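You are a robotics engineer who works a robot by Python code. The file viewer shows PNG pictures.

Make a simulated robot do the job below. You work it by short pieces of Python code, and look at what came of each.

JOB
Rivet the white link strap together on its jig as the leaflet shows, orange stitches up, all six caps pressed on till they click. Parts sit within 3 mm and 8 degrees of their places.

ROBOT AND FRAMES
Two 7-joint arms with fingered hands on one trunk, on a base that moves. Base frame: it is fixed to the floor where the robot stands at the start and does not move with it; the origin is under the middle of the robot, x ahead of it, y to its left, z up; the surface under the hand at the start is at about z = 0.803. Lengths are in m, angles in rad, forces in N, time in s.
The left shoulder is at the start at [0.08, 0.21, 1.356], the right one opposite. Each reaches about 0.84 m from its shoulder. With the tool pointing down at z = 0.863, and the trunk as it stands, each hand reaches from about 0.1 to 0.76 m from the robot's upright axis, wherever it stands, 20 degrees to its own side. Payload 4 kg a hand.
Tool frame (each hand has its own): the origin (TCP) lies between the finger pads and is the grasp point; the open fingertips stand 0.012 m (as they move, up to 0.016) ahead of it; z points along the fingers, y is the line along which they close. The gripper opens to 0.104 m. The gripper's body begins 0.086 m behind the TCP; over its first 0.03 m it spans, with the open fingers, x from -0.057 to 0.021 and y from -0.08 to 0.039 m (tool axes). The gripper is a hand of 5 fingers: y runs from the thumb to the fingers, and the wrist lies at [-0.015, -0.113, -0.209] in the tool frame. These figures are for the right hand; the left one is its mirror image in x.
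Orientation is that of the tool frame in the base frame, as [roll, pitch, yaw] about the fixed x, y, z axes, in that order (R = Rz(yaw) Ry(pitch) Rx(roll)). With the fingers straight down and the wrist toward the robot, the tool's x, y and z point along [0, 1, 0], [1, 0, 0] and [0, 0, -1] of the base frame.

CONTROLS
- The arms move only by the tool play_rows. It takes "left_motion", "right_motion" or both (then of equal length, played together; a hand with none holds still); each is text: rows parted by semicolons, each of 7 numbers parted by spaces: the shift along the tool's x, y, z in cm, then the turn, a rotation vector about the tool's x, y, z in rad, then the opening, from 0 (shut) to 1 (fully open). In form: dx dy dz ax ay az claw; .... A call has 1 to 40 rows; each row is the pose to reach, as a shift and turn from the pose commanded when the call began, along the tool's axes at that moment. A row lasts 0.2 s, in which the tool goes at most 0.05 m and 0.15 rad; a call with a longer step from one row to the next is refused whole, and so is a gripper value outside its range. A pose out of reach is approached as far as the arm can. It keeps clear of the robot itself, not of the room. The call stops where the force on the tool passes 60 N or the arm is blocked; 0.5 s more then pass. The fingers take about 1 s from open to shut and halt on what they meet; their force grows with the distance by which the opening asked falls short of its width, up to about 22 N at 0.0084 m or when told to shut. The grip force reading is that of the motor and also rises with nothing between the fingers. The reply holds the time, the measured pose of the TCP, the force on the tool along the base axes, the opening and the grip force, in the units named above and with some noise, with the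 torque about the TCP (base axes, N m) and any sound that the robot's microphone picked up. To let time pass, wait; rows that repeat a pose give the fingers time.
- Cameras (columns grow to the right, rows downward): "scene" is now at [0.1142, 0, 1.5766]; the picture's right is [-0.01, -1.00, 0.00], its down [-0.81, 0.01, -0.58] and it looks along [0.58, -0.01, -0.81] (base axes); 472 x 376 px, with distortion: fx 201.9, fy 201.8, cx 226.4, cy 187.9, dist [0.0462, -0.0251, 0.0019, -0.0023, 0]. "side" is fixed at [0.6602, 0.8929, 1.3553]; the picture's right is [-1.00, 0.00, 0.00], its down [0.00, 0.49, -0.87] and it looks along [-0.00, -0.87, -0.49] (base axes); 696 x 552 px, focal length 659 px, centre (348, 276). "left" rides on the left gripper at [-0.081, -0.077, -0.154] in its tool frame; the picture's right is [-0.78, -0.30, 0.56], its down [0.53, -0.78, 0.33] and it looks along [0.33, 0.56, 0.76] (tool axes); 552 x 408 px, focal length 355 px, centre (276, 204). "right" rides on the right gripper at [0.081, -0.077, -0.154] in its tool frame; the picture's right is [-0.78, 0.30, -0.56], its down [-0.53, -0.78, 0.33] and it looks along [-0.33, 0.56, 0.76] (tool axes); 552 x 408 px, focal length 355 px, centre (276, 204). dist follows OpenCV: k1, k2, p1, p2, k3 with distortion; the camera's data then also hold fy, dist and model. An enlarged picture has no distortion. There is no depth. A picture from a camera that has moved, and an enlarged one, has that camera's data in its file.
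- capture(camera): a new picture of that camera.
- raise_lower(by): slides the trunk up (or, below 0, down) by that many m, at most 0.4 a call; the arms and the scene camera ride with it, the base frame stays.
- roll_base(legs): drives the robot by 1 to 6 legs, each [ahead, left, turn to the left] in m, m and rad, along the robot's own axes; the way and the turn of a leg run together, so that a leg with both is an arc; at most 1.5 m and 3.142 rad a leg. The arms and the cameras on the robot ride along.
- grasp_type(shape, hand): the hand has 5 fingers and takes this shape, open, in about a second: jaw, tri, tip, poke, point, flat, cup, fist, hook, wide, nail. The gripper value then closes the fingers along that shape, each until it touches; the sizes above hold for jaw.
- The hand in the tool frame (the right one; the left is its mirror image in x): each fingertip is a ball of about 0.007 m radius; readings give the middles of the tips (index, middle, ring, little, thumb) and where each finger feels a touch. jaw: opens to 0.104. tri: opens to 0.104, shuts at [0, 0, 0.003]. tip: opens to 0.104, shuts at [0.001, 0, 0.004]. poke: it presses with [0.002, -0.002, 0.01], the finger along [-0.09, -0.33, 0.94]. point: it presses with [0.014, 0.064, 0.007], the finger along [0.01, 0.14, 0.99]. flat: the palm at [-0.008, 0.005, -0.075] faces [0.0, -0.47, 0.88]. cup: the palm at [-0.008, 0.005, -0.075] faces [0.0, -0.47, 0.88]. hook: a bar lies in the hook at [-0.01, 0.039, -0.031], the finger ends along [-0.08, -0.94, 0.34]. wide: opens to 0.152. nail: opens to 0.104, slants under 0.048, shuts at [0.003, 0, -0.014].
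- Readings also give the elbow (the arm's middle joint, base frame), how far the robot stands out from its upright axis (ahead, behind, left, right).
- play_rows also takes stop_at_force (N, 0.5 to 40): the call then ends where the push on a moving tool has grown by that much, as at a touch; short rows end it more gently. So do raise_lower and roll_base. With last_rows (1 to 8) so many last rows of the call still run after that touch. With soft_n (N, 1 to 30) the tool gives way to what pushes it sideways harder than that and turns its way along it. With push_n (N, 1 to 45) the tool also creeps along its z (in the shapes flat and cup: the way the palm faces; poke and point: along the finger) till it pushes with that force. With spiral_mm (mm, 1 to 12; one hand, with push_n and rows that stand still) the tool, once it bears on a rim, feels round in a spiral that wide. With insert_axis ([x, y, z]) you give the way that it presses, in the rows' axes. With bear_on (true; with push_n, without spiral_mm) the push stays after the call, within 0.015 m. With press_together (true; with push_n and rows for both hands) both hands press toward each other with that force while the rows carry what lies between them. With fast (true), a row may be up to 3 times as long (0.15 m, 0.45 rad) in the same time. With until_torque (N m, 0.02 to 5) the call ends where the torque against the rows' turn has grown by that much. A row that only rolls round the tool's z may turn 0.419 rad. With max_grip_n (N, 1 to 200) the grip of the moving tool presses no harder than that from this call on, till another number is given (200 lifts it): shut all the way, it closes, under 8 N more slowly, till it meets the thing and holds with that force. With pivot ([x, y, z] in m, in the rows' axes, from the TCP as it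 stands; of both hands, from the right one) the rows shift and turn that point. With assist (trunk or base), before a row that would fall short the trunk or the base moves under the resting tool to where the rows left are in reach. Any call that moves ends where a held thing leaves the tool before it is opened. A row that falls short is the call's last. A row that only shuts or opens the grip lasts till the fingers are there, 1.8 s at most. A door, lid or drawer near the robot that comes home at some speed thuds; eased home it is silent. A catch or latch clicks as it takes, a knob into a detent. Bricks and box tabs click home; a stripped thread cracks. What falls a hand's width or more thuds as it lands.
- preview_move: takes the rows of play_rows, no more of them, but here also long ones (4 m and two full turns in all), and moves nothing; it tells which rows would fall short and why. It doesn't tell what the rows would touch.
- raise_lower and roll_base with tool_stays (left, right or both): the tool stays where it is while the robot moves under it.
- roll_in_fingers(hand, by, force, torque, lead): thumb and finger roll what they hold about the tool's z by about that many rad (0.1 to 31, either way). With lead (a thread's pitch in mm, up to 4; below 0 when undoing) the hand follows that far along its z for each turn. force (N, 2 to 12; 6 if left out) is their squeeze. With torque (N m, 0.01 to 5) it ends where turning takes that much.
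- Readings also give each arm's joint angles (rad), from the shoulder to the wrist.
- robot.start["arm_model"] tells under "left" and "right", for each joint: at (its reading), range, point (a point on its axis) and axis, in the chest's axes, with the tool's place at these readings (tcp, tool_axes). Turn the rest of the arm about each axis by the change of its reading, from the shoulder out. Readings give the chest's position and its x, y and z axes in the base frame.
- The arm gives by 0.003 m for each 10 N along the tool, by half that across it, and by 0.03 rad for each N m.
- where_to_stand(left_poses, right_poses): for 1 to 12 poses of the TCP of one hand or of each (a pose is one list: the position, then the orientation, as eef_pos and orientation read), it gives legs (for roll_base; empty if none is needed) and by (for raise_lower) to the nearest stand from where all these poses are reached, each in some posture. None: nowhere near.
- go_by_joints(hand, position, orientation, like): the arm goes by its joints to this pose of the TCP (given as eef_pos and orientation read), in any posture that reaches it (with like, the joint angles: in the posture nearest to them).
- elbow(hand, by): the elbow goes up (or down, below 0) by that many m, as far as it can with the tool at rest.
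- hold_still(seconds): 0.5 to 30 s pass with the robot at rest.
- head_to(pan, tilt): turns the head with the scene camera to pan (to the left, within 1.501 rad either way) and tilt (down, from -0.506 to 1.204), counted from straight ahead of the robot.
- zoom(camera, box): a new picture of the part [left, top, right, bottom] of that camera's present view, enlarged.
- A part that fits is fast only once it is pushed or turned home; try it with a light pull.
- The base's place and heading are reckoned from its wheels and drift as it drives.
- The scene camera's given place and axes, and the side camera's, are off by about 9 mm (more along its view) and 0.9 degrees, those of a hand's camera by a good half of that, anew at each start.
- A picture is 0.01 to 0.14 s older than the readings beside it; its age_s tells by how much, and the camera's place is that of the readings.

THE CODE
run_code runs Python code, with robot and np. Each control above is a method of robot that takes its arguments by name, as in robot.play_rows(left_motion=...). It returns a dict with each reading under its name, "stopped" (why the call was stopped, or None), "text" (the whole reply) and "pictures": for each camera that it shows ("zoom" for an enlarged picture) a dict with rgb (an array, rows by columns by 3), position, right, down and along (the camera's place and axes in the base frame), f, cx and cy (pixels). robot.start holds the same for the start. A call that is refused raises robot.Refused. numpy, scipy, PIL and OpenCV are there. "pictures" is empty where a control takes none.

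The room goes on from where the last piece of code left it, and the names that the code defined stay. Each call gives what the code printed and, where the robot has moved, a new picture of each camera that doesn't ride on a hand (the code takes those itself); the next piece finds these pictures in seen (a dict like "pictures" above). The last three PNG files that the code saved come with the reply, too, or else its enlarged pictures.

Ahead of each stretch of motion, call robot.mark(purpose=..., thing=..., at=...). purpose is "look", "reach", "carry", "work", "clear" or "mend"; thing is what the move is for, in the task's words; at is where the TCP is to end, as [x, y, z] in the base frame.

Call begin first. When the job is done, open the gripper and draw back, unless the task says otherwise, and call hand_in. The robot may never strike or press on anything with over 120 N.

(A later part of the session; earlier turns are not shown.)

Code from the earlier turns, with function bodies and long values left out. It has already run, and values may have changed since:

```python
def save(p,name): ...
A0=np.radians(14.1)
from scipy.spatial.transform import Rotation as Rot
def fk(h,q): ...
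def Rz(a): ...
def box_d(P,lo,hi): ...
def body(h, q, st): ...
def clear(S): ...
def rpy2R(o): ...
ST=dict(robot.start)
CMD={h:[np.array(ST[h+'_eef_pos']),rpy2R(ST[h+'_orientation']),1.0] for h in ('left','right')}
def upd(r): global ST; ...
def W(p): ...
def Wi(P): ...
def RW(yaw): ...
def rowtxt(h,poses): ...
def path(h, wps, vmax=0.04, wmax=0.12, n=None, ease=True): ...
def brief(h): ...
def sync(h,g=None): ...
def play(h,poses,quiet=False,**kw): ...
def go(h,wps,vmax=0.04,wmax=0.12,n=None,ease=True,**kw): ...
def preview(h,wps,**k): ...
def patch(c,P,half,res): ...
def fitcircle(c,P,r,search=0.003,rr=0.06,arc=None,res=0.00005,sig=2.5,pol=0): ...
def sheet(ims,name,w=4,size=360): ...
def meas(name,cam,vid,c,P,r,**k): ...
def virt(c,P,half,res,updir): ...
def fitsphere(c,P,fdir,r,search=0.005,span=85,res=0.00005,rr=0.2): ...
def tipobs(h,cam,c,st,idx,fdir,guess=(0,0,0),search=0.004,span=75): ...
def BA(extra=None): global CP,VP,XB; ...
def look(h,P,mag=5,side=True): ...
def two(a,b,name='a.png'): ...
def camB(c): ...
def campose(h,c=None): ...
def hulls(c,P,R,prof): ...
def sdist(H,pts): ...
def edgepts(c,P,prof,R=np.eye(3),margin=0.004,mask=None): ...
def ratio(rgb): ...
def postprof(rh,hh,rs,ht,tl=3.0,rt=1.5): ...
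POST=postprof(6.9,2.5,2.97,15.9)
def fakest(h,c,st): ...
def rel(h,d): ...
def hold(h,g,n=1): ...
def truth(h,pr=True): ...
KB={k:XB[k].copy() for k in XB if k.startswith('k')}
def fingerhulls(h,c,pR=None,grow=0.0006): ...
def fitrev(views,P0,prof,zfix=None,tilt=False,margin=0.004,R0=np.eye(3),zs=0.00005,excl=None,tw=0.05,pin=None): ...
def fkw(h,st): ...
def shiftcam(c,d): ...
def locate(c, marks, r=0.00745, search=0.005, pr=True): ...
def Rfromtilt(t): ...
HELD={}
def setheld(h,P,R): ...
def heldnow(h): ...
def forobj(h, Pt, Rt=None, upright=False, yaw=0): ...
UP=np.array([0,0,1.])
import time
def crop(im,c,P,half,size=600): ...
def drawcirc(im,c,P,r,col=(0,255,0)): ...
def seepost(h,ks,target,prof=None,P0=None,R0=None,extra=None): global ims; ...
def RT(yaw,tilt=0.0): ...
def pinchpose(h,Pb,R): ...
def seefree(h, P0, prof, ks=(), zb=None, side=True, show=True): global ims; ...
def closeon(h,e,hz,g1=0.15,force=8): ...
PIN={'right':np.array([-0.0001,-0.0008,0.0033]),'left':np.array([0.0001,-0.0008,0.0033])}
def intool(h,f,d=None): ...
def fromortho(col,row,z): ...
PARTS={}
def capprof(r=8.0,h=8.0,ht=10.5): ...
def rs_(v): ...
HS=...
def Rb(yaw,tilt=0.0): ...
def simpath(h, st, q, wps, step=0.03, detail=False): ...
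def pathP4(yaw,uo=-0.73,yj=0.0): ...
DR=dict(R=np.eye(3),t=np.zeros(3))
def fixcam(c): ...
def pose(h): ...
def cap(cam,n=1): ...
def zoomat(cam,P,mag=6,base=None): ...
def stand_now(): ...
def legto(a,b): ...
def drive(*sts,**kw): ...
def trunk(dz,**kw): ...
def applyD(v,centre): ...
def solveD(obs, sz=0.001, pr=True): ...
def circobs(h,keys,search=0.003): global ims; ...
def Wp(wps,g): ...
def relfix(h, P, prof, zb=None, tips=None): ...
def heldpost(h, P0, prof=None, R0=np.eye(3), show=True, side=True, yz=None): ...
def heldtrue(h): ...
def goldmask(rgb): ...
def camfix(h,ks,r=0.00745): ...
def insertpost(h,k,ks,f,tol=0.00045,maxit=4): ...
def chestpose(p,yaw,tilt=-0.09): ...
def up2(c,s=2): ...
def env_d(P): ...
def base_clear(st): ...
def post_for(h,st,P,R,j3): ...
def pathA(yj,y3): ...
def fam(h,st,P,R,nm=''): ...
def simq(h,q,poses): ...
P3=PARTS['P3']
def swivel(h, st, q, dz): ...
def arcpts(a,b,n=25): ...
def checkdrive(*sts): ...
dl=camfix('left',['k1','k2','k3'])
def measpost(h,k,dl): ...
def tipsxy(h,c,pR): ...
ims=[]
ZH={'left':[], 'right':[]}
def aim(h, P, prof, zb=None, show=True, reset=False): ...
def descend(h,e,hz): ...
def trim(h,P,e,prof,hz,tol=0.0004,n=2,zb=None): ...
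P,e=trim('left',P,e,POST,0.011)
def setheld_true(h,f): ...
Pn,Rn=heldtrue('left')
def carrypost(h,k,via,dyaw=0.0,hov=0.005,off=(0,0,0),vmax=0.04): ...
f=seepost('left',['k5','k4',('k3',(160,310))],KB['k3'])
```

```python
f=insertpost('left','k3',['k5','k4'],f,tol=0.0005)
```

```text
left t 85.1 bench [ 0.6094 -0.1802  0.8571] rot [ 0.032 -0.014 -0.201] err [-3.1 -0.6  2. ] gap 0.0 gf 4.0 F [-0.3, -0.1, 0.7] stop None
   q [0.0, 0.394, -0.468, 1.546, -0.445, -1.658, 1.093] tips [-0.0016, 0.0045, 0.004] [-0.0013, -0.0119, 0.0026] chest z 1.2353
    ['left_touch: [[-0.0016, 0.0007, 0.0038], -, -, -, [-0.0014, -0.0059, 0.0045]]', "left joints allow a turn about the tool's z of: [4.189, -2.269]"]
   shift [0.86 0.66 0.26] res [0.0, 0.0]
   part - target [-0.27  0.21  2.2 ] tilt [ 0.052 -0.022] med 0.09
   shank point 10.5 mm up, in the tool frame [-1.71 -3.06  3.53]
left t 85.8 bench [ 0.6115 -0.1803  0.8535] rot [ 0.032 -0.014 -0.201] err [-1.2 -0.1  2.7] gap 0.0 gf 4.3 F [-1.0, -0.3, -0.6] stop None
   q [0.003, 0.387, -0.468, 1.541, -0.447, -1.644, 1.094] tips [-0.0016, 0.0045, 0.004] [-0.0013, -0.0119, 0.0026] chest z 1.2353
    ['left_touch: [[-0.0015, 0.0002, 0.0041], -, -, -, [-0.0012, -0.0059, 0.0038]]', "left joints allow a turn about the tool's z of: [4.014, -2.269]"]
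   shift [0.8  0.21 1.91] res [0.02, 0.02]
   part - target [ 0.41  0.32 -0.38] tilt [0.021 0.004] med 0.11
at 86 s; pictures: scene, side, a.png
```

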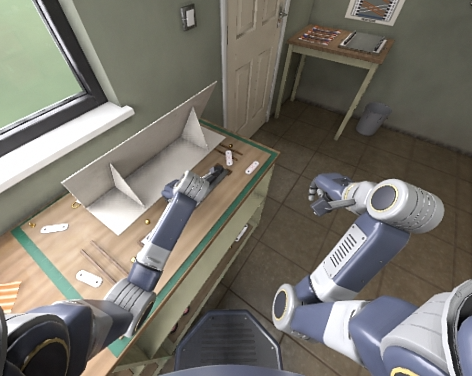

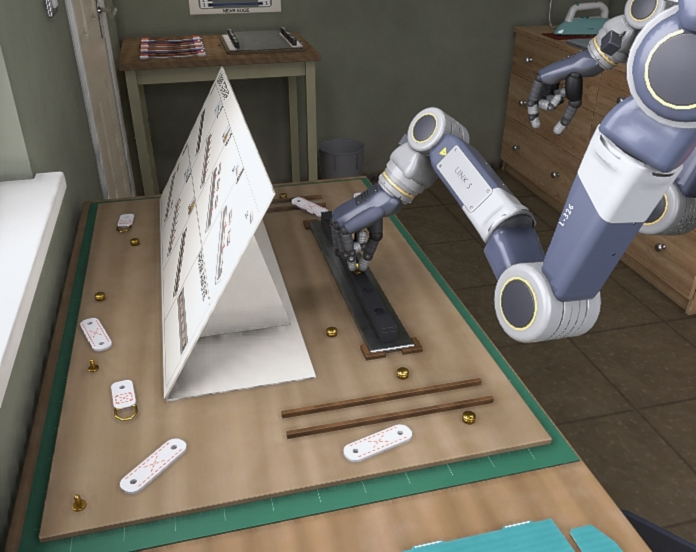

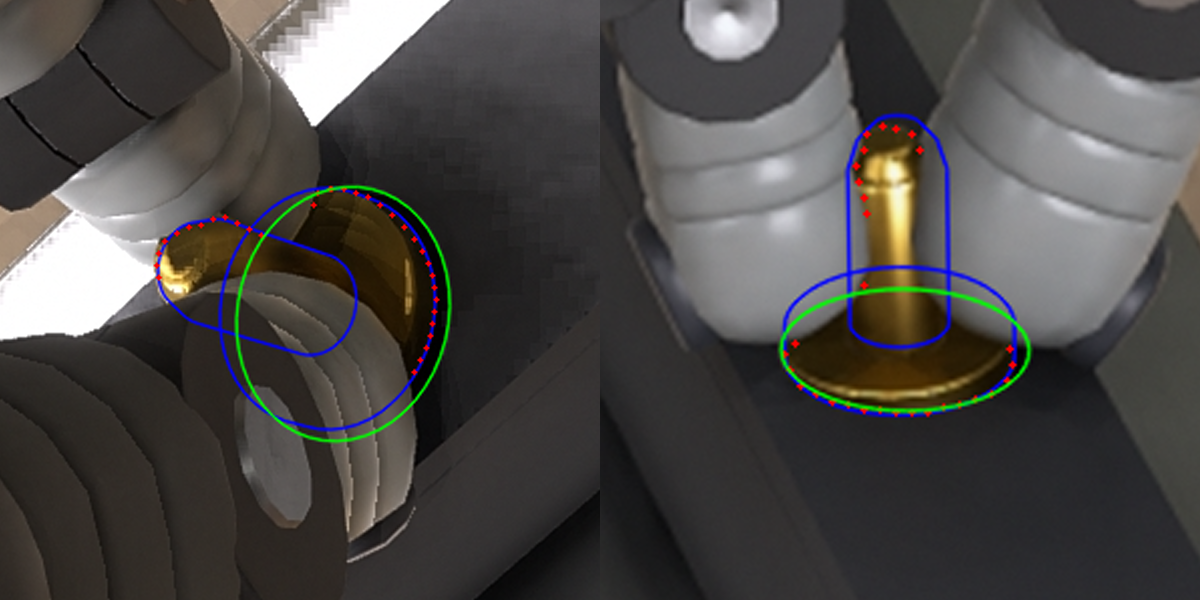

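```python
def release(h,thing,down=0.0,g=0.19):
    robot.mark(purpose='clear',thing=thing,at=list(rel(h,[0,0,0.03])))
    p0,R0_,_=CMD[h]; rows=[(p0-down*UP,R0_,0)] if down else []
    play(h,rows+[(p0-down*UP+0.0003*UP,R0_,g)],quiet=True)
def reach(h,wps,g,thing,vmax=0.04,lim=(0.012,0.004),at=None):
    m,_=simpath(h,stand_now(),np.array(ST[h+'_joint angles']),wps); print(m)
    assert m['leaf']>lim[0] and m['sill']>lim[1] and m['err']<0.002 and m['table']>0.005
    robot.mark(purpose='reach',thing=thing,at=list(W(wps[-1][0] if at is None else at)))
    go(h,Wp(wps,g),vmax=vmax); time.sleep(0.3)
def upfrom(h,dz=0.03,d=(0,0)): return (Wi(CMD[h][0])+[d[0],d[1],dz],Rz(-A0)@CMD[h][1])
PIN['left']=np.array([-0.0012,0.0007,0.0033])
release('left','post',0.0008)
P1=PARTS['P1']; Rg=Rb(-0.15,-0.06)
reach('left',[upfrom('left',0.028),([0.66,0.04,0.885],Rg),([0.80,0.16,0.87],Rg),([0.96,0.175,0.848],Rg),([P1[0],P1[1],0.841],Rg)],0.2,'post')
P,e=aim('left',W(P1),POST,reset=True)
two(zoomat('side',KB['k3'],8),robot.zoom(camera='side',box=[0,300,300,538])['pictures']['zoom'],'b.png')
```

```text
{'leaf': 0.046, 'sill': 0.016, 'wall': 0.033, 'guss': 0.076, 'jm': 0.3, 'err': 0.0, 'table': 0.032}
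left t 93.1 bench [0.9972 0.1757 0.8446] rot [-0.004 -0.06  -0.148] err [-4.  -0.1  3.6] gap 0.0216 gf 0.1 F [0.8, -0.6, -0.6] stop None
   q [0.843, 0.712, 0.227, 0.981, 0.037, -0.991, -0.283] tips [0.0003, 0.0174, 0.0039] [-0.0002, -0.0175, 0.0035] chest z 1.235
    ["left joints allow a turn about the tool's z of: [1.047, -1.571]"]
   thing [1.0008 0.1787 0.8116] dz 0.7 thing - pinch [  3.59   4.2  -29.07] tool x,y [4.68 2.93] med 0.1
at 93 s; pictures: scene, side, a.png, b.png
```

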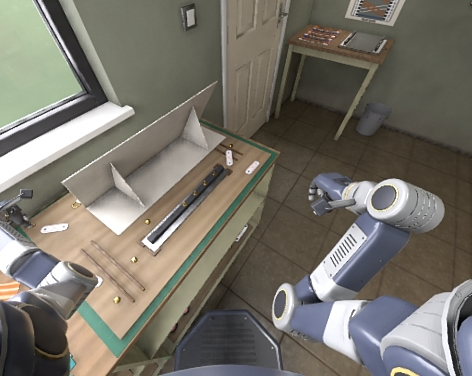

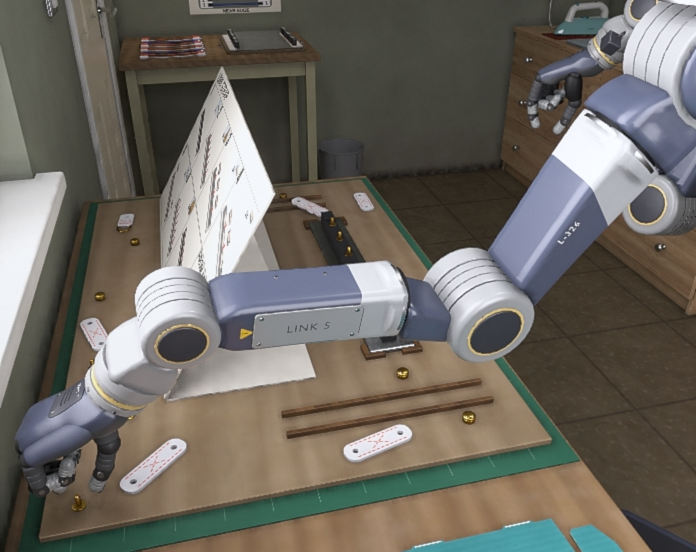

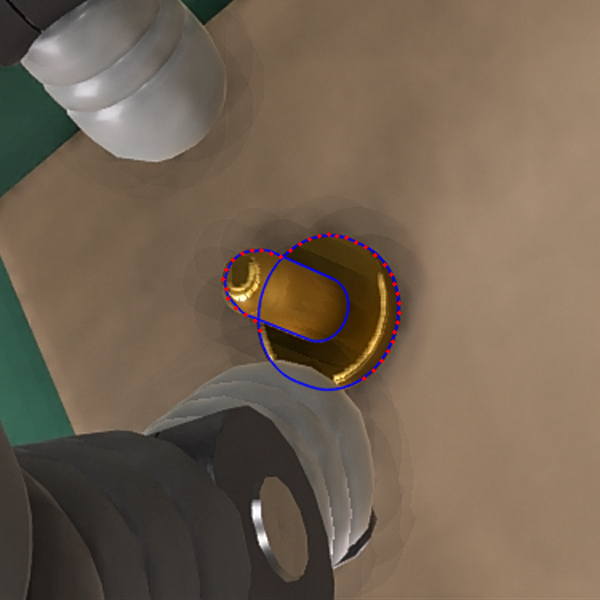

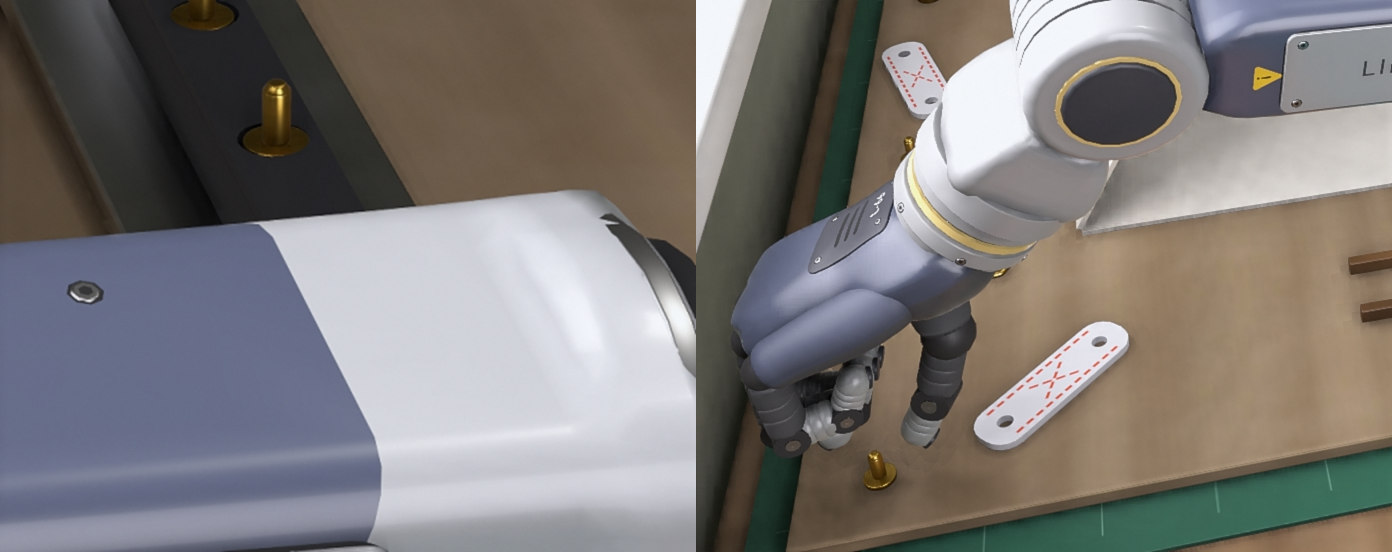

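```python
def resync(h):
    p_,R_=campose(h); p,R=pose(h); d=(p+p_)/2-CMD[h][0]; CMD[h][0]=CMD[h][0]+d; ZH[h]=[z-d[2] for z in ZH[h]]
def pickpost(h,P,e,hz=0.011):
    descend(h,e,hz); P,e=aim(h,P,POST); P,e=trim(h,P,e,POST,hz)
    assert abs((CMD[h][1].T@(e*[1,1,0]))[0])<0.0006
    play(h,hold(h,0.0,1),max_grip_n=4)
    p_,R_=campose(h); f=heldpost(h,p_+R_@PIN[h]+e); setheld_true(h,f); return f
resync('left')
f=pickpost('left',P,e)
```

```text
left t 94.4 bench [1.0038 0.1788 0.8263] rot [-0.004 -0.06  -0.148] err [ 3.5 -0.3  0.4] gap 0.0216 gf 0.0 F [-0.5, -0.4, 1.0] stop None
   q [0.859, 0.719, 0.23, 0.908, 0.047, -0.929, -0.305] tips [0.0003, 0.0174, 0.0039] [-0.0002, -0.0175, 0.0035] chest z 1.235
    ["left joints allow a turn about the tool's z of: [0.873, -1.396]"]
   thing [1.0006 0.1793 0.8116] dz 1.0 thing - pinch [ -1.72  -0.71 -10.66] tool x,y [-0.95 -1.59] med 0.07
   thing [1.0009 0.1781 0.8116] dz 0.3 thing - pinch [  1.49   0.94 -11.11] tool x,y [1.15 1.33] med 0.09
   thing [1.0016 0.1791 0.8116] dz -0.2 thing - pinch [  0.2    0.15 -10.95] tool x,y [0.17 0.17] med 0.08
left t 96.7 bench [1.0016 0.1809 0.8254] rot [-0.005 -0.062 -0.147] err [ 1.1  1.1 -0.7] gap 0.001 gf 2.7 F [0.1, 0.6, 0.4] stop None
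   q [0.857, 0.716, 0.23, 0.915, 0.047, -0.932, -0.304] tips [-0.0023, 0.0057, 0.0044] [-0.0003, -0.0107, 0.0029] chest z 1.235
    ['left_touch: [[-0.0018, 0.002, 0.003], -, -, -, [-0.0006, -0.0061, 0.0031]]', "left joints allow a turn about the tool's z of: [0.873, -1.396]"]
   shank in tool [-1.46 -1.49  3.12] tilt [0.003 0.031] med 0.05
at 97 s; pictures: scene, side, a.png
```

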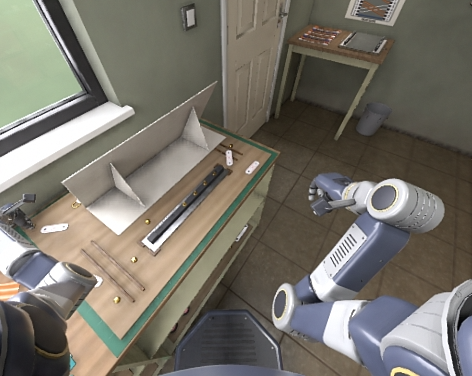

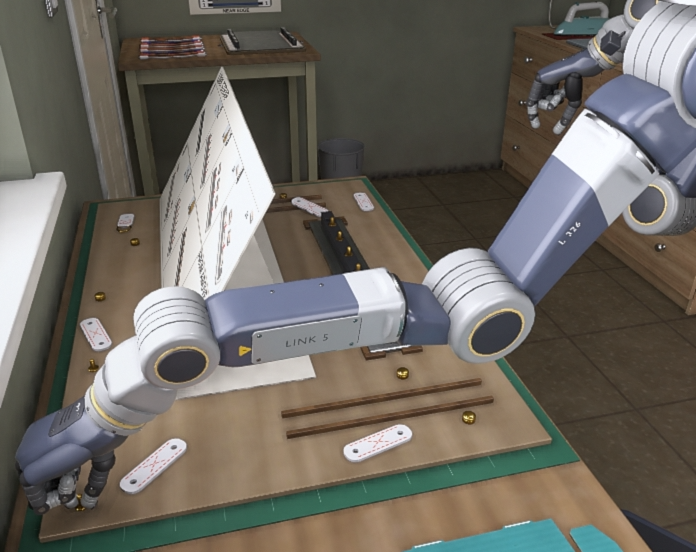

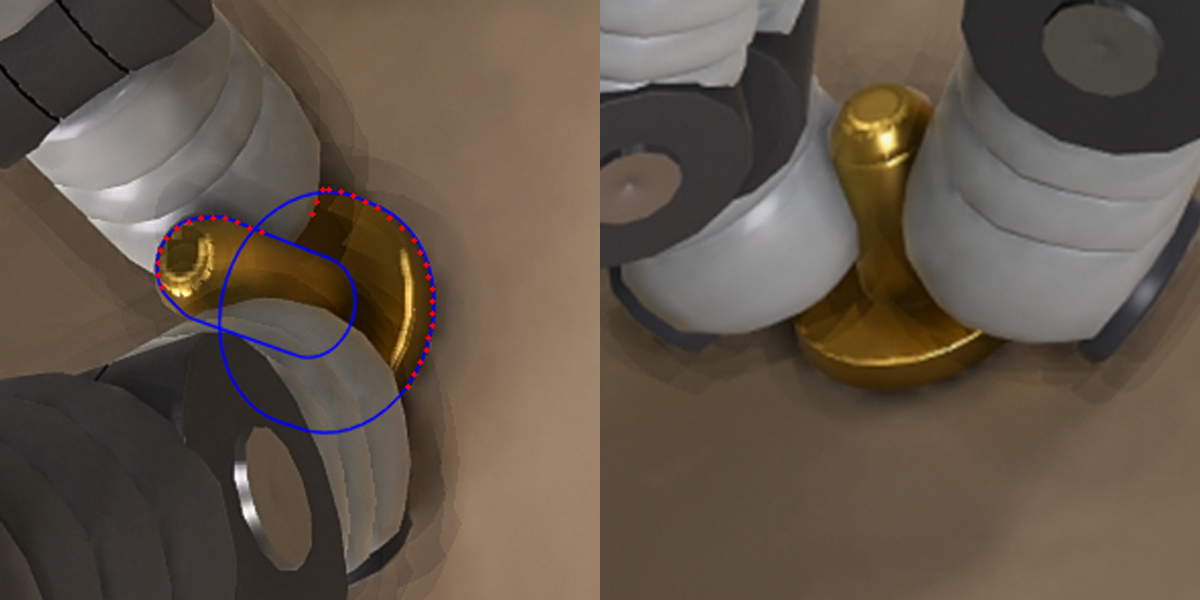

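```python
def liftcheck(h,k,d=(-0.008,0,0.014)):
    robot.mark(purpose='carry',thing='post',at=list(KB[k]+0.012*UP))
    x0=(HELD[h][0]+HELD[h][1][:,2]*0.011)[0]
    go(h,[(rel(h,[0,0,0.005]),None,0),(rel(h,d),None,0)],vmax=0.008)
    Pn,Rn=heldtrue(h); f=heldpost(h,Pn,R0=Rn); setheld_true(h,f)
    x1=(HELD[h][0]+HELD[h][1][:,2]*0.011)[0]; assert abs(x1-x0)<0.0004 and f['med']<0.2 and not ST['stopped']
    resync(h)
liftcheck('left','k2')
carrypost('left','k2',[([0.93,0.178,0.852],None),([0.79,0.155,0.868],None),([0.66,0.04,0.882],None)],dyaw=-0.05)
ims=[]; dl=camfix('left',['k5','k4']); im2=[]; measpost('left','k3',dl)
f=seepost('left',['k4','k3',('k2',(160,310))],KB['k2']); intool('left',f); sheet(ims,'b.png',3,300)
```

```text
left t 97.7 bench [0.9938 0.1792 0.8386] rot [-0.005 -0.063 -0.146] err [ 1.7 -0.5 -1.5] gap 0.0001 gf 3.0 F [0.4, -0.2, -0.4] stop None
   q [0.848, 0.693, 0.23, 0.995, 0.045, -0.988, -0.295] tips [-0.002, 0.0051, 0.005] [-0.0004, -0.0125, 0.0032] chest z 1.235
    ['left_touch: [[-0.002, 0.0002, 0.0044], -, -, -, [-0.001, -0.0056, 0.0037]]', "left joints allow a turn about the tool's z of: [1.047, -1.571]"]
   shank in tool [-1.97 -2.33  3.07] tilt [0.047 0.007] med 0.06
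Traceback (most recent call last):
  File "code80", line 9, in <module>
    liftcheck('left','k2')
    ~~~~~~~~~^^^^^^^^^^^^^
  File "code80", line 7, in liftcheck
    x1=(HELD[h][0]+HELD[h][1][:,2]*0.011)[0]; assert abs(x1-x0)<0.0004 and f['med']<0.2 and not ST['stopped']
                                                     ^^^^^^^^^^^^^^^^^^^^^^^^^^^^^^^^^^^^^^^^^^^^^^^^^^^^^^^^
AssertionError
at 98 s; pictures: scene, side, a.png
```

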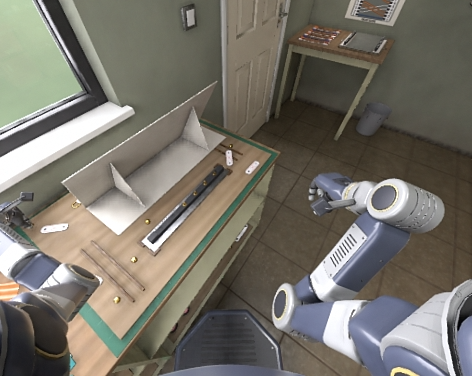

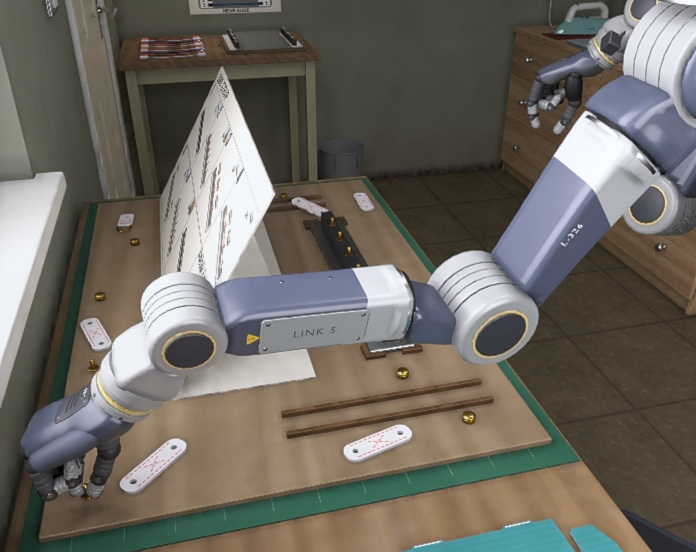

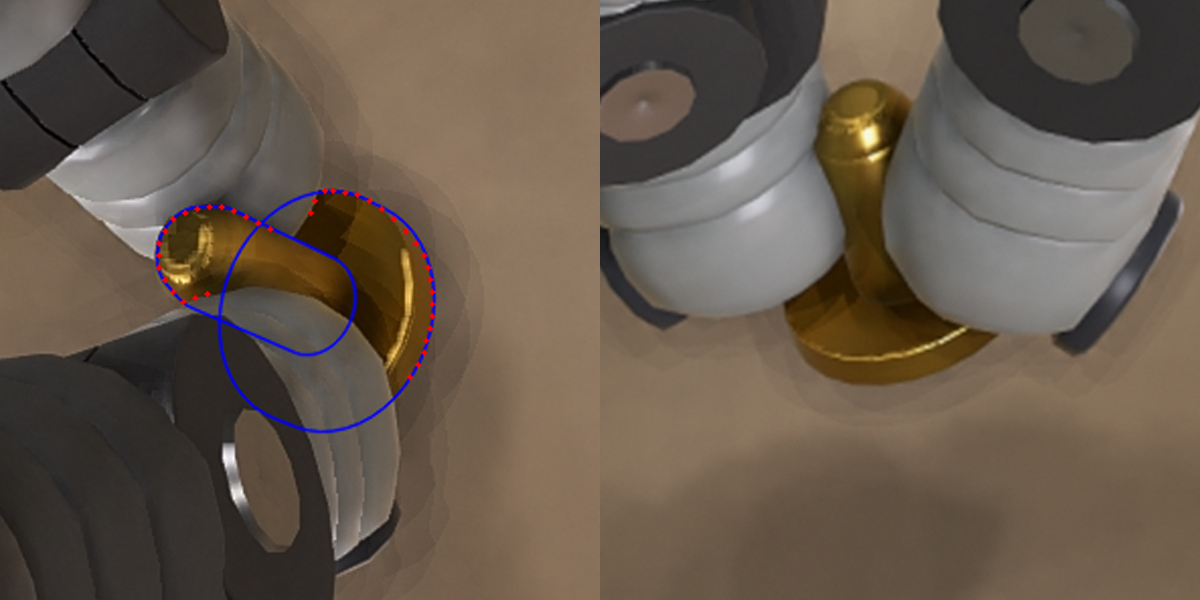

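```python
upd(robot.hold_still(seconds=1.0)); brief('left')
Pn,Rn=heldtrue('left'); f=heldpost('left',Pn,R0=Rn); setheld_true('left',f)
```

```text
left t 98.7 bench [0.9938 0.1794 0.8382] rot [-0.004 -0.06  -0.145] err [ 1.7 -0.3 -1.9] gap 0.0001 gf 2.9 F [-0.5, 0.3, 0.3] stop None
   q [0.848, 0.695, 0.23, 0.993, 0.045, -0.988, -0.295] tips [-0.002, 0.0051, 0.005] [0.0002, -0.011, 0.0031] chest z 1.235
    ['left_touch: [[-0.0021, 0.0, 0.0036], -, -, -, [-0.0016, -0.0064, 0.0034]]']
   shank in tool [-2.   -2.26  3.08] tilt [0.054 0.003] med 0.06
at 99 s; pictures: scene, side, a.png
```

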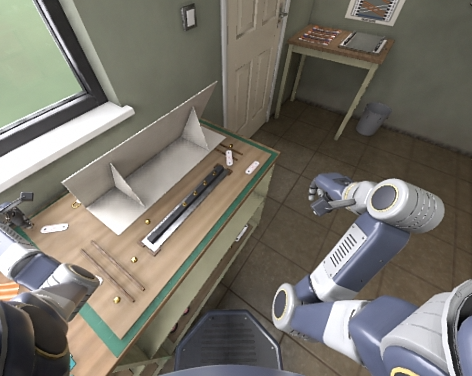

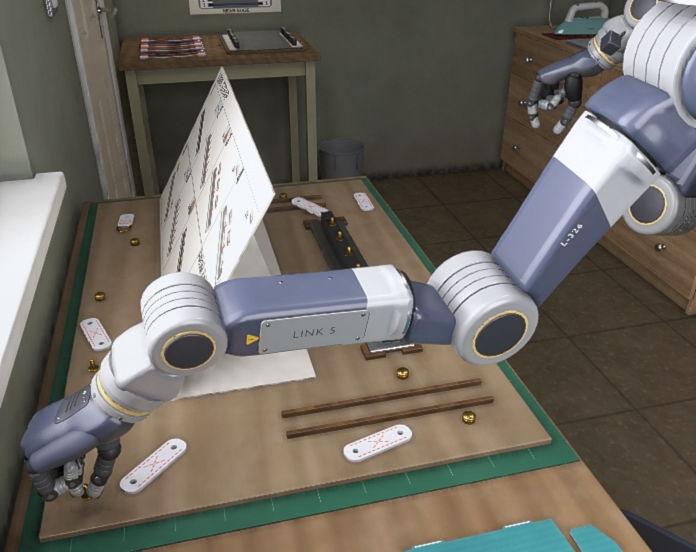

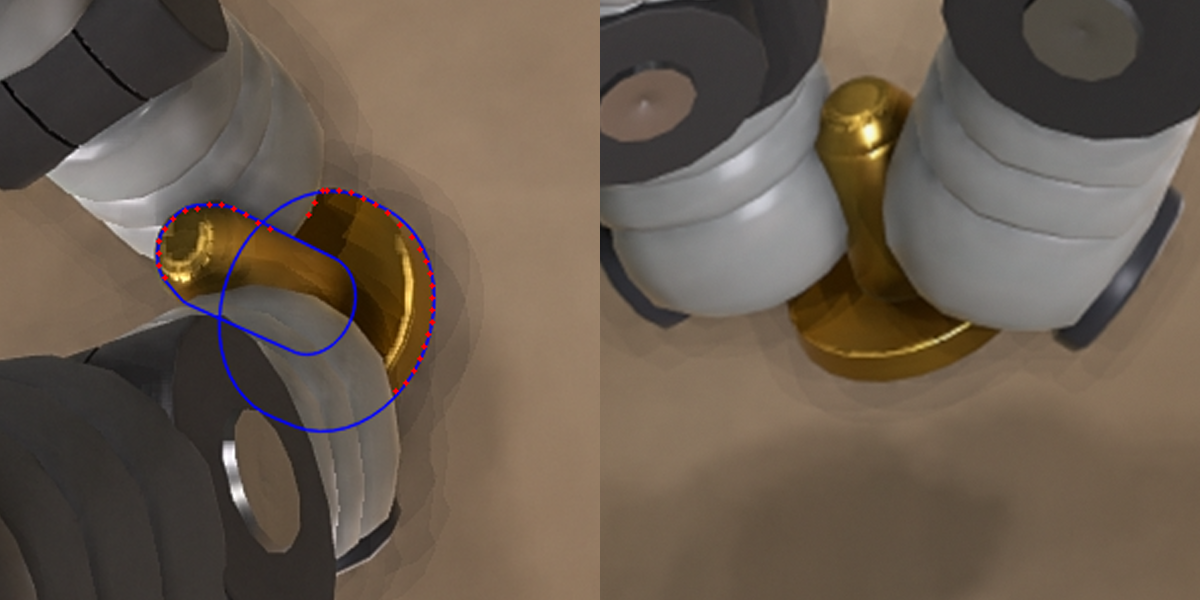

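```python
resync('left')
carrypost('left','k2',[([0.93,0.178,0.852],None),([0.79,0.155,0.868],None),([0.66,0.04,0.882],None)],dyaw=-0.05)
ims=[]; dl=camfix('left',['k4',('k2',(160,310))]); im2=[]; measpost('left','k3',dl)
f=seepost('left',['k4','k3',('k2',(160,310))],KB['k2']); intool('left',f); sheet(ims,'b.png',3,300)
```

```text
{'leaf': 0.055, 'sill': 0.019, 'wall': 0.041, 'guss': 0.096, 'jm': 0.367, 'err': 0.0, 'table': 0.031}
left t 103.5 bench [ 0.6097 -0.1207  0.8589] rot [-0.001 -0.11  -0.197] err [ 0.3 -0.8 -0.5] gap 0.0001 gf 3.1 F [0.4, -0.1, 0.1] stop None
   q [0.143, 0.145, -0.55, 1.791, -0.609, -1.571, 1.047] tips [-0.0022, 0.0064, 0.0049] [0.0002, -0.011, 0.0031] chest z 1.2337
    ['left_touch: [[-0.0023, 0.0009, 0.0033], -, -, -, [-0.0017, -0.0045, 0.004]]', "left joints allow a turn about the tool's z of: [4.538, -0.698]"]
   shift [ 1.07 -0.49  0.47] res [0.05, 0.05]
k3 [-0.6   0.67 -2.6 ] rim [-0.03  0.05  0.  ]
   shift [ 1.05 -0.49  0.5 ] res [0.05, 0.02, 0.04]
   part - target [-0.16 -1.36  4.4 ] tilt [ 0.005 -0.017] med 0.07
   shank point 10.5 mm up, in the tool frame [-2.79 -2.58  2.84]
at 104 s; pictures: scene, side, a.png, b.png
```

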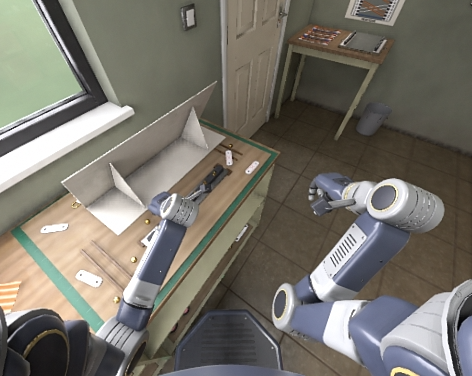

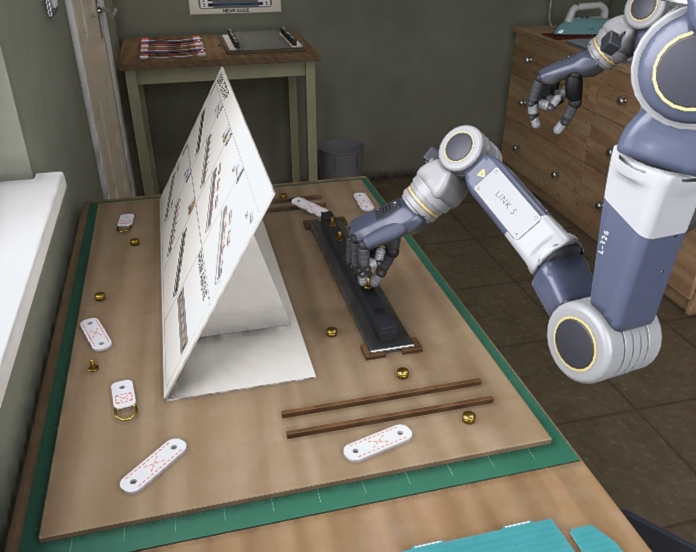

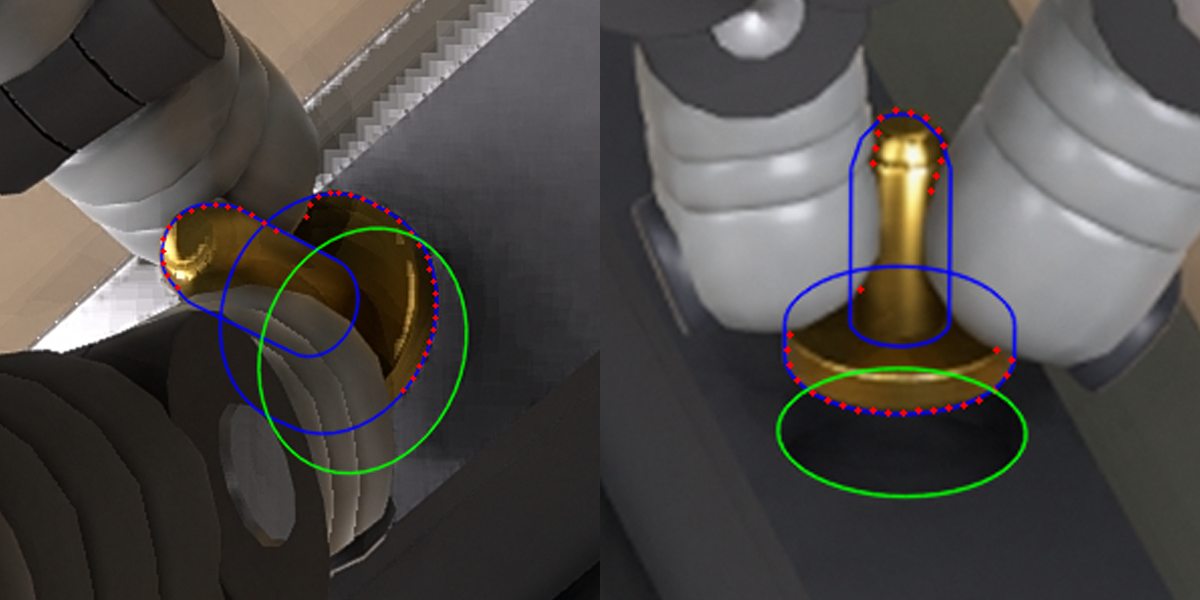

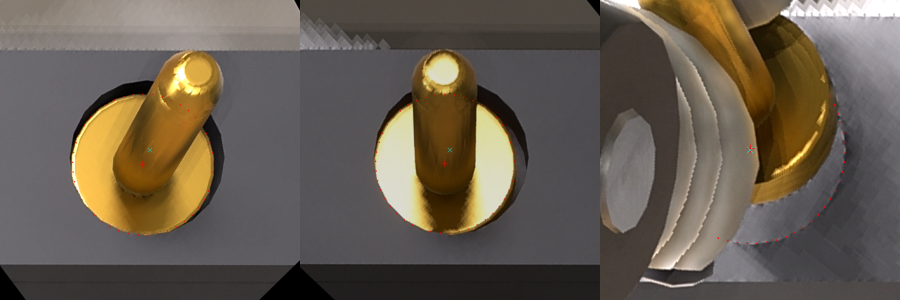

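```python
f=insertpost('left','k2',['k4','k3'],f,tol=0.00055)
```

```text
left t 104.4 bench [ 0.6107 -0.119   0.8557] rot [-0.001 -0.11  -0.197] err [ 0.9 -0.3 -0.1] gap 0.0001 gf 3.3 F [-0.1, -0.1, -0.5] stop None
   q [0.148, 0.134, -0.546, 1.789, -0.613, -1.557, 1.045] tips [-0.0022, 0.0064, 0.0049] [0.0002, -0.011, 0.0031] chest z 1.2337
    ['left_touch: [[-0.0018, 0.0007, 0.004], -, -, -, [-0.0023, -0.0048, 0.0043]]', "left joints allow a turn about the tool's z of: [4.538, -0.698]"]
   shift [2.45 0.2  0.55] res [0.02, 0.02]
   part - target [1.06 0.46 1.41] tilt [ 0.013 -0.001] med 0.08
   shank point 10.5 mm up, in the tool frame [-2.82 -2.59  2.89]
left t 104.9 bench [ 0.6106 -0.1196  0.8553] rot [-0.001 -0.11  -0.197] err [ 2.  -0.2  0.7] gap 0.0001 gf 3.3 F [-0.5, -0.6, 0.0] stop None
   q [0.148, 0.134, -0.546, 1.789, -0.613, -1.555, 1.047] tips [-0.0022, 0.0064, 0.0049] [0.0002, -0.011, 0.0031] chest z 1.2337
    ['left_touch: [[-0.0022, 0.0019, 0.0039], -, -, -, [-0.0025, -0.0054, 0.0042]]', "left joints allow a turn about the tool's z of: [4.538, -0.698]"]
   shift [ 1.77 -0.85  0.8 ] res [0.02, 0.02]
   part - target [0.53 0.26 1.34] tilt [ 0.044 -0.008] med 0.09
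   shank point 10.5 mm up, in the tool frame [-3.08 -2.52  2.43]
left t 105.6 bench [ 0.6101 -0.1187  0.8546] rot [-0.001 -0.11  -0.197] err [1.7 0.9 1.1] gap 0.0001 gf 2.7 F [0.6, 0.6, -0.2] stop None
   q [0.145, 0.133, -0.548, 1.785, -0.614, -1.555, 1.052] tips [-0.0022, 0.0064, 0.0049] [0.0002, -0.011, 0.0031] chest z 1.2337
    ['left_touch: [[-0.0021, 0.0006, 0.0043], -, -, -, [-0.0023, -0.0049, 0.004]]', "left joints allow a turn about the tool's z of: [4.538, -0.698]"]
   shift [ 2.1  -0.95 -0.29] res [0.03, 0.03]
   part - target [-0.36 -0.19  0.22] tilt [ 0.02  -0.015] med 0.1
   shank point 10.5 mm up, in the tool frame [-3.05 -2.42  2.4 ]
left t 106.3 bench [ 0.6088 -0.1188  0.8527] rot [-0.001 -0.11  -0.197] err [0.3 0.3 1.6] gap 0.0001 gf 2.6 F [-1.0, -0.6, 1.9] stop None
   q [0.145, 0.131, -0.548, 1.782, -0.614, -1.552, 1.054] tips [-0.0022, 0.0064, 0.0049] [0.0002, -0.011, 0.0031] chest z 1.2338
    ['left_touch: [[-0.0021, 0.0017, 0.0042], -, -, -, [-0.0016, -0.0076, 0.0058]]', "left joints allow a turn about the tool's z of: [4.538, -0.698]"]
   shift [ 1.51 -0.25  0.55] res [0.01, 0.01]
   part - target [-0.23 -0.07 -0.67] tilt [-0.002 -0.026] med 0.07
at 106 s; pictures: scene, side, a.png
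```

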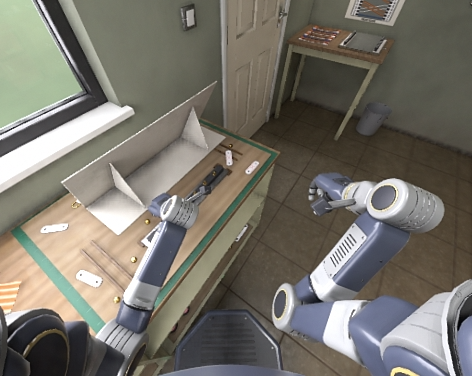

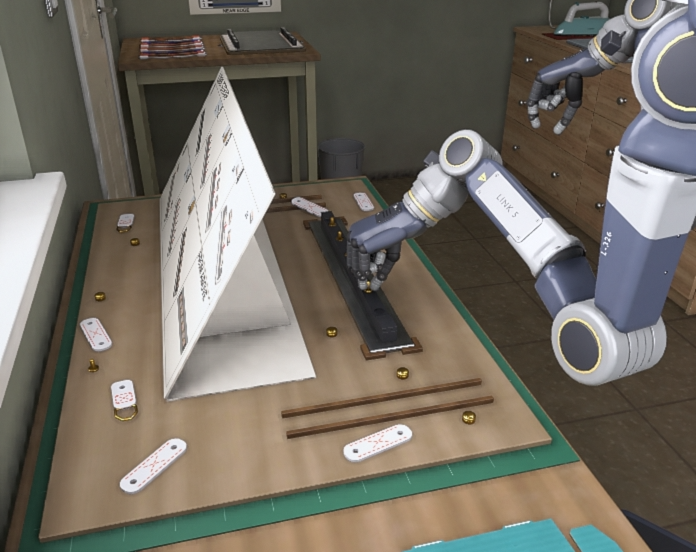

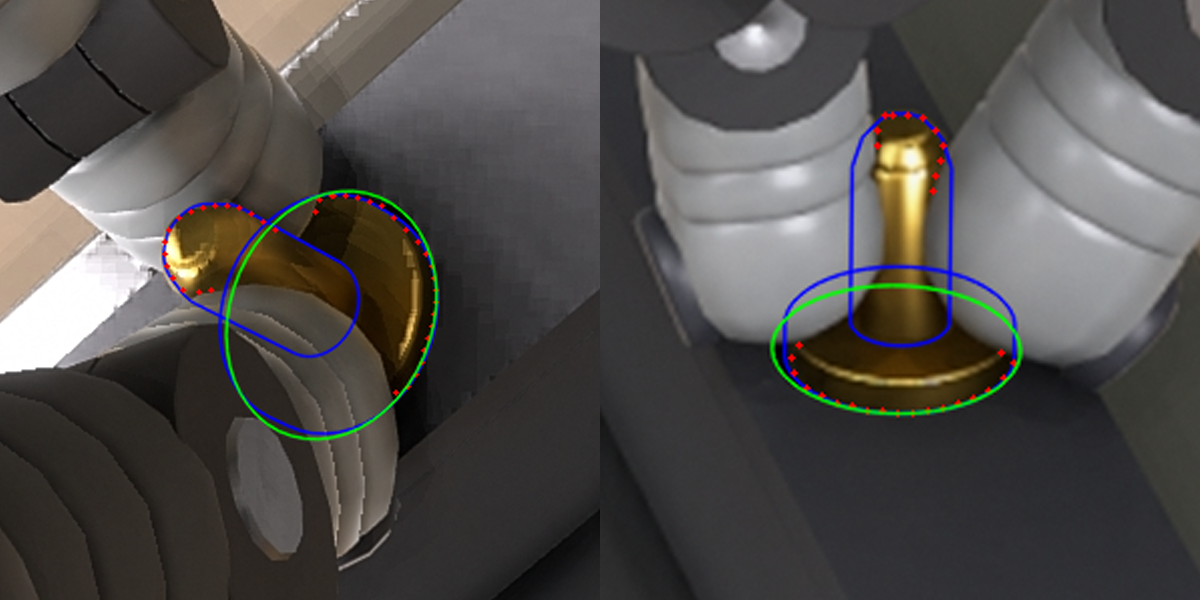

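```python
release('left','post')
save(zoomat('side',KB['k2'],12),'a.png')
st=stand_now(); q0=np.array(ST['left_joint angles'])
for y3 in (-0.7,-0.85):
  R3=Rb(y3,-0.06)
  m,q1=simpath('left',st,q0,[upfrom('left',0.028),([0.66,0.06,0.885],Rb(-0.4,-0.06)),([0.80,0.16,0.87],R3),([0.92,0.15,0.85],R3)]); print(y3,m,np.round(q1,2))
  for up in (0,0.02,0.04):
    q=swivel('left',st,q1,up) if up else q1
    m,q=simpath('left',st,q,[([0.975,0.07,0.843],R3),([0.998,-0.03,0.841],R3),([P3[0],P3[1],0.84],R3),([P3[0],P3[1],0.826],R3)],step=0.02); print('  ',up,m,np.round(q,2))
```

```text
-0.7 {'leaf': 0.085, 'sill': 0.066, 'wall': 0.101, 'guss': 0.093, 'jm': 0.327, 'err': 0.0, 'table': 0.031} [ 0.84  0.59  0.32  1.19  0.37 -1.32 -0.92]
   0 {'leaf': -0.007, 'sill': 0.008, 'wall': 0.017, 'guss': 0.086, 'jm': 0.244, 'err': 0.0, 'table': 0.067} [ 0.58  1.04  0.22  0.34  0.2  -0.76 -0.62]
   0.02 {'leaf': 0.018, 'sill': 0.008, 'wall': 0.017, 'guss': 0.086, 'jm': 0.244, 'err': 0.0, 'table': 0.088} [ 0.75  1.08 -0.74  0.34  0.94 -0.68 -0.43]
   0.04 {'leaf': 0.02, 'sill': 0.008, 'wall': 0.017, 'guss': 0.086, 'jm': 0.244, 'err': 0.0, 'table': 0.108} [ 0.77  1.1  -0.93  0.34  1.1  -0.65 -0.4 ]
-0.85 {'leaf': 0.086, 'sill': 0.064, 'wall': 0.099, 'guss': 0.093, 'jm': 0.327, 'err': 0.0, 'table': 0.03} [ 0.87  0.65  0.33  1.11  0.42 -1.39 -1.09]
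   0 {'leaf': 0.008, 'sill': 0.004, 'wall': 0.015, 'guss': 0.092, 'jm': 0.075, 'err': 0.0, 'table': 0.076} [ 0.63  1.13  0.26  0.17  0.3  -0.76 -0.88]
   0.02 {'leaf': 0.024, 'sill': 0.004, 'wall': 0.015, 'guss': 0.092, 'jm': 0.075, 'err': 0.0, 'table': 0.096} [ 0.71  1.15 -0.68  0.17  1.14 -0.71 -0.79]
   0.04 {'leaf': 0.024, 'sill': 0.004, 'wall': 0.015, 'guss': 0.092, 'jm': 0.075, 'err': 0.0, 'table': 0.117} [ 0.72  1.16 -0.87  0.17  1.32 -0.69 -0.78]
at 108 s; pictures: scene, side, a.png
```

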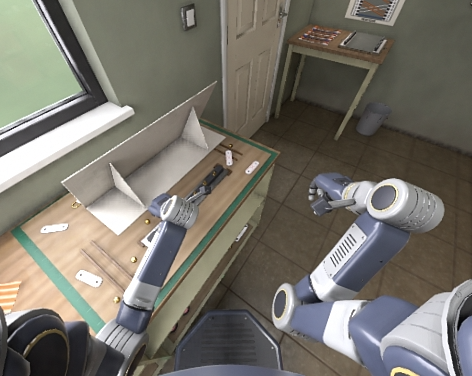

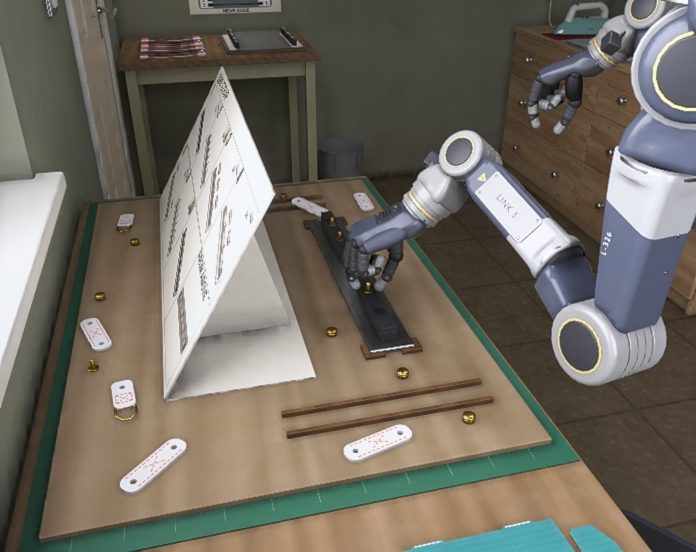

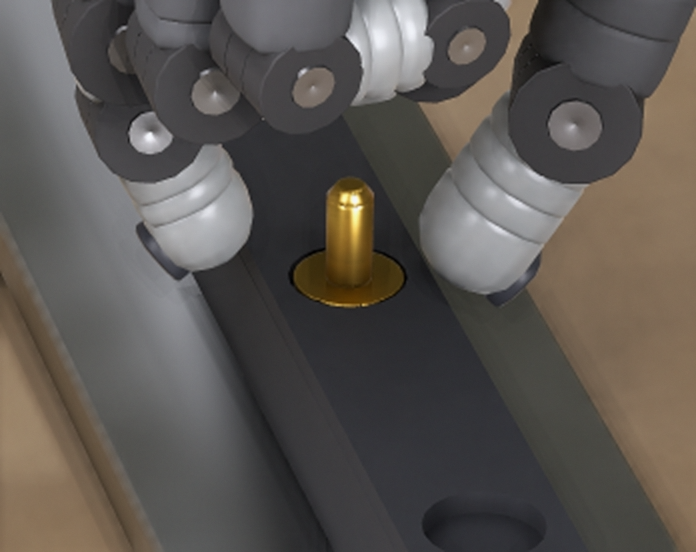

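```python
def simjoint(h,st,qa,qb,pr=False):
    m=dict(leaf=1,sill=1,guss=1,table=1,zmin=9)
    for t in np.linspace(0,1,21):
        pw,Rw,S,pts=body(h,qa+(qb-qa)*t,st); c=clear(S)
        for k in ('leaf','sill','guss'): m[k]=min(m[k],c[k])
        m['table']=min(m['table'],float((box_d(S[len(HS):,:3],[0.455,-0.679,0],[1.07,2,0.84])-S[len(HS):,3]).min())); m['zmin']=min(m['zmin'],pw[2])
        if pr and round(t*20)%4==0: print('   ',np.round(pw,3),'tilt %.2f'%np.arccos(-Rw[2,2]))
    return {k:round(float(v),3) for k,v in m.items()}
R3=Rb(-0.7,-0.07)
m,qa=simpath('left',st,q0,[upfrom('left',0.03),([0.66,0.06,0.885],Rb(-0.4,-0.06)),([0.80,0.16,0.875],R3)])
m,q1=simpath('left',st,qa,[([0.92,0.15,0.86],R3)]); qb=swivel('left',st,q1,0.025); print(np.round(qa,2),np.round(qb,2))
print(simjoint('left',st,qa,qb,True))
m,qc=simpath('left',st,q0,[upfrom('left',0.045)]); print(simjoint('left',st,qc,qb,True))
```

```text
[ 0.81  0.25  0.34  1.74  0.47 -1.51 -0.84] [ 1.54  0.73 -0.88  1.22  0.89 -1.08 -0.53]
    [0.8   0.16  0.875] tilt 0.07
    [0.841 0.125 0.894] tilt 0.16
    [0.872 0.103 0.907] tilt 0.20
    [0.896 0.097 0.906] tilt 0.19
    [0.912 0.112 0.89 ] tilt 0.15
    [0.92 0.15 0.86] tilt 0.07
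{'leaf': 0.051, 'sill': 0.065, 'guss': 0.183, 'table': 0.031, 'zmin': 0.86}
    [ 0.608 -0.119  0.896] tilt 0.11
    [ 0.665 -0.118  0.872] tilt 0.08
    [ 0.73  -0.094  0.857] tilt 0.12
    [ 0.8   -0.043  0.849] tilt 0.11
    [0.866 0.037 0.851] tilt 0.05
    [0.92 0.15 0.86] tilt 0.07
{'leaf': -0.044, 'sill': 0.065, 'guss': -0.016, 'table': 0.031, 'zmin': 0.849}
at 108 s; pictures: none, as the robot has not moved
```

```python
reach('left',[upfrom('left',0.03),([0.66,0.06,0.885],Rb(-0.4,-0.06)),([0.80,0.17,0.875],R3)],0.2,'post',at=[P3[0],P3[1],0.826])
def byjoints(h,Pb,Rbench,like):
    Po=DR['R'].T@(W(Pb)-DR['t']); Ro=DR['R'].T@Rz(A0)@Rbench
    r=upd(robot.go_by_joints(hand=h,position=[float(x) for x in Po],orientation=[float(x) for x in Rot.from_matrix(Ro).as_euler('xyz')],like=[float(x) for x in like]))
    CMD[h]=[W(Pb),Rz(A0)@Rbench,CMD[h][2]]
    if r['stopped']: sync(h)
    brief(h); return r
qa=np.array(ST['left_joint angles']); m,q1=simpath('left',stand_now(),qa,[([0.92,0.16,0.86],R3)]); qb=swivel('left',stand_now(),q1,0.025)
m=simjoint('left',stand_now(),qa,qb); print(m,np.round(qb,2))
if m['leaf']>0.04: byjoints('left',[0.92,0.16,0.86],R3,qb)
wps=[([0.975,0.07,0.845],R3),([0.998,-0.03,0.841],R3),([P3[0],P3[1]+0.003,0.84],R3)]
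print(simpath('left',stand_now(),np.array(ST['left_joint angles']),wps+[([P3[0],P3[1],0.826],R3)],step=0.02,detail=True)[0])
preview('left',Wp(wps+[([P3[0],P3[1],0.825],R3)],0.2))
```

```text
{'leaf': 0.095, 'sill': 0.18, 'wall': 0.221, 'guss': 0.092, 'jm': 0.328, 'err': 0.0, 'table': 0.031}
left t 112.0 bench [0.8003 0.1709 0.874 ] rot [-0.024 -0.071 -0.701] err [ 0.   0.9 -1. ] gap 0.0186 gf 0.0 F [0.3, 1.0, 0.2] stop None
   q [0.85, 0.243, 0.34, 1.747, 0.49, -1.524, -0.869] tips [0.0002, 0.0176, 0.0043] [0.0004, -0.0176, 0.0033] chest z 1.2358
    ["left joints allow a turn about the tool's z of: [2.967, -4.189]"]
{'leaf': 0.061, 'sill': 0.065, 'guss': 0.194, 'table': 0.033, 'zmin': 0.86} [ 1.56  0.73 -0.89  1.21  0.91 -1.08 -0.56]
left t 114.8 bench [0.9205 0.1598 0.8596] rot [-0.027 -0.069 -0.703] err [ 0.5 -0.1 -0.4] gap 0.0186 gf 0.0 F [0.2, -0.1, -0.2] stop None
   q [1.538, 0.707, -0.831, 1.227, 0.881, -1.107, -0.578] tips [0.0002, 0.0176, 0.0043] [0.0004, -0.0176, 0.0033] chest z 1.2345
    [0.919 0.162 0.863] q [ 1.54  0.71 -0.83  1.23  0.88 -1.11 -0.58] elbow [0.54 0.32 1.  ] {'leaf': 0.098, 'sill': 0.066, 'wall': 0.102, 'guss': 0.226}
    [0.975 0.07  0.845] q [ 1.2   0.87 -0.82  0.89  0.88 -0.91 -0.46] elbow [0.61 0.27 1.03] {'leaf': 0.024, 'sill': 0.02, 'wall': 0.046, 'guss': 0.151}
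    [ 0.998 -0.03   0.841] q [ 0.89  1.01 -0.8   0.57  0.89 -0.76 -0.36] elbow [0.65 0.21 1.06] {'leaf': 0.031, 'sill': 0.013, 'wall': 0.023, 'guss': 0.092}
    [ 1.004 -0.058  0.84 ] q [ 0.79  1.07 -0.78  0.43  0.92 -0.71 -0.37] elbow [0.65 0.18 1.08] {'leaf': 0.026, 'sill': 0.009, 'wall': 0.017, 'guss': 0.086}
    [ 1.004 -0.061  0.826] q [ 0.75  1.07 -0.76  0.36  0.95 -0.66 -0.42] elbow [0.65 0.17 1.08] {'leaf': 0.019, 'sill': 0.016, 'wall': 0.017, 'guss': 0.088}
{'leaf': 0.019, 'sill': 0.009, 'wall': 0.017, 'guss': 0.086, 'jm': 0.259, 'err': 0.0, 'table': 0.09}
every row is in reach
left fingertips at the last pose, as now bent (base frame): [[1.026, 0.183, 0.822], [1.007, 0.202, 0.872], [1.011, 0.218, 0.879], [1.014, 0.228, 0.886], [0.994, 0.199, 0.821]]
at 115 s; pictures: scene, side
```

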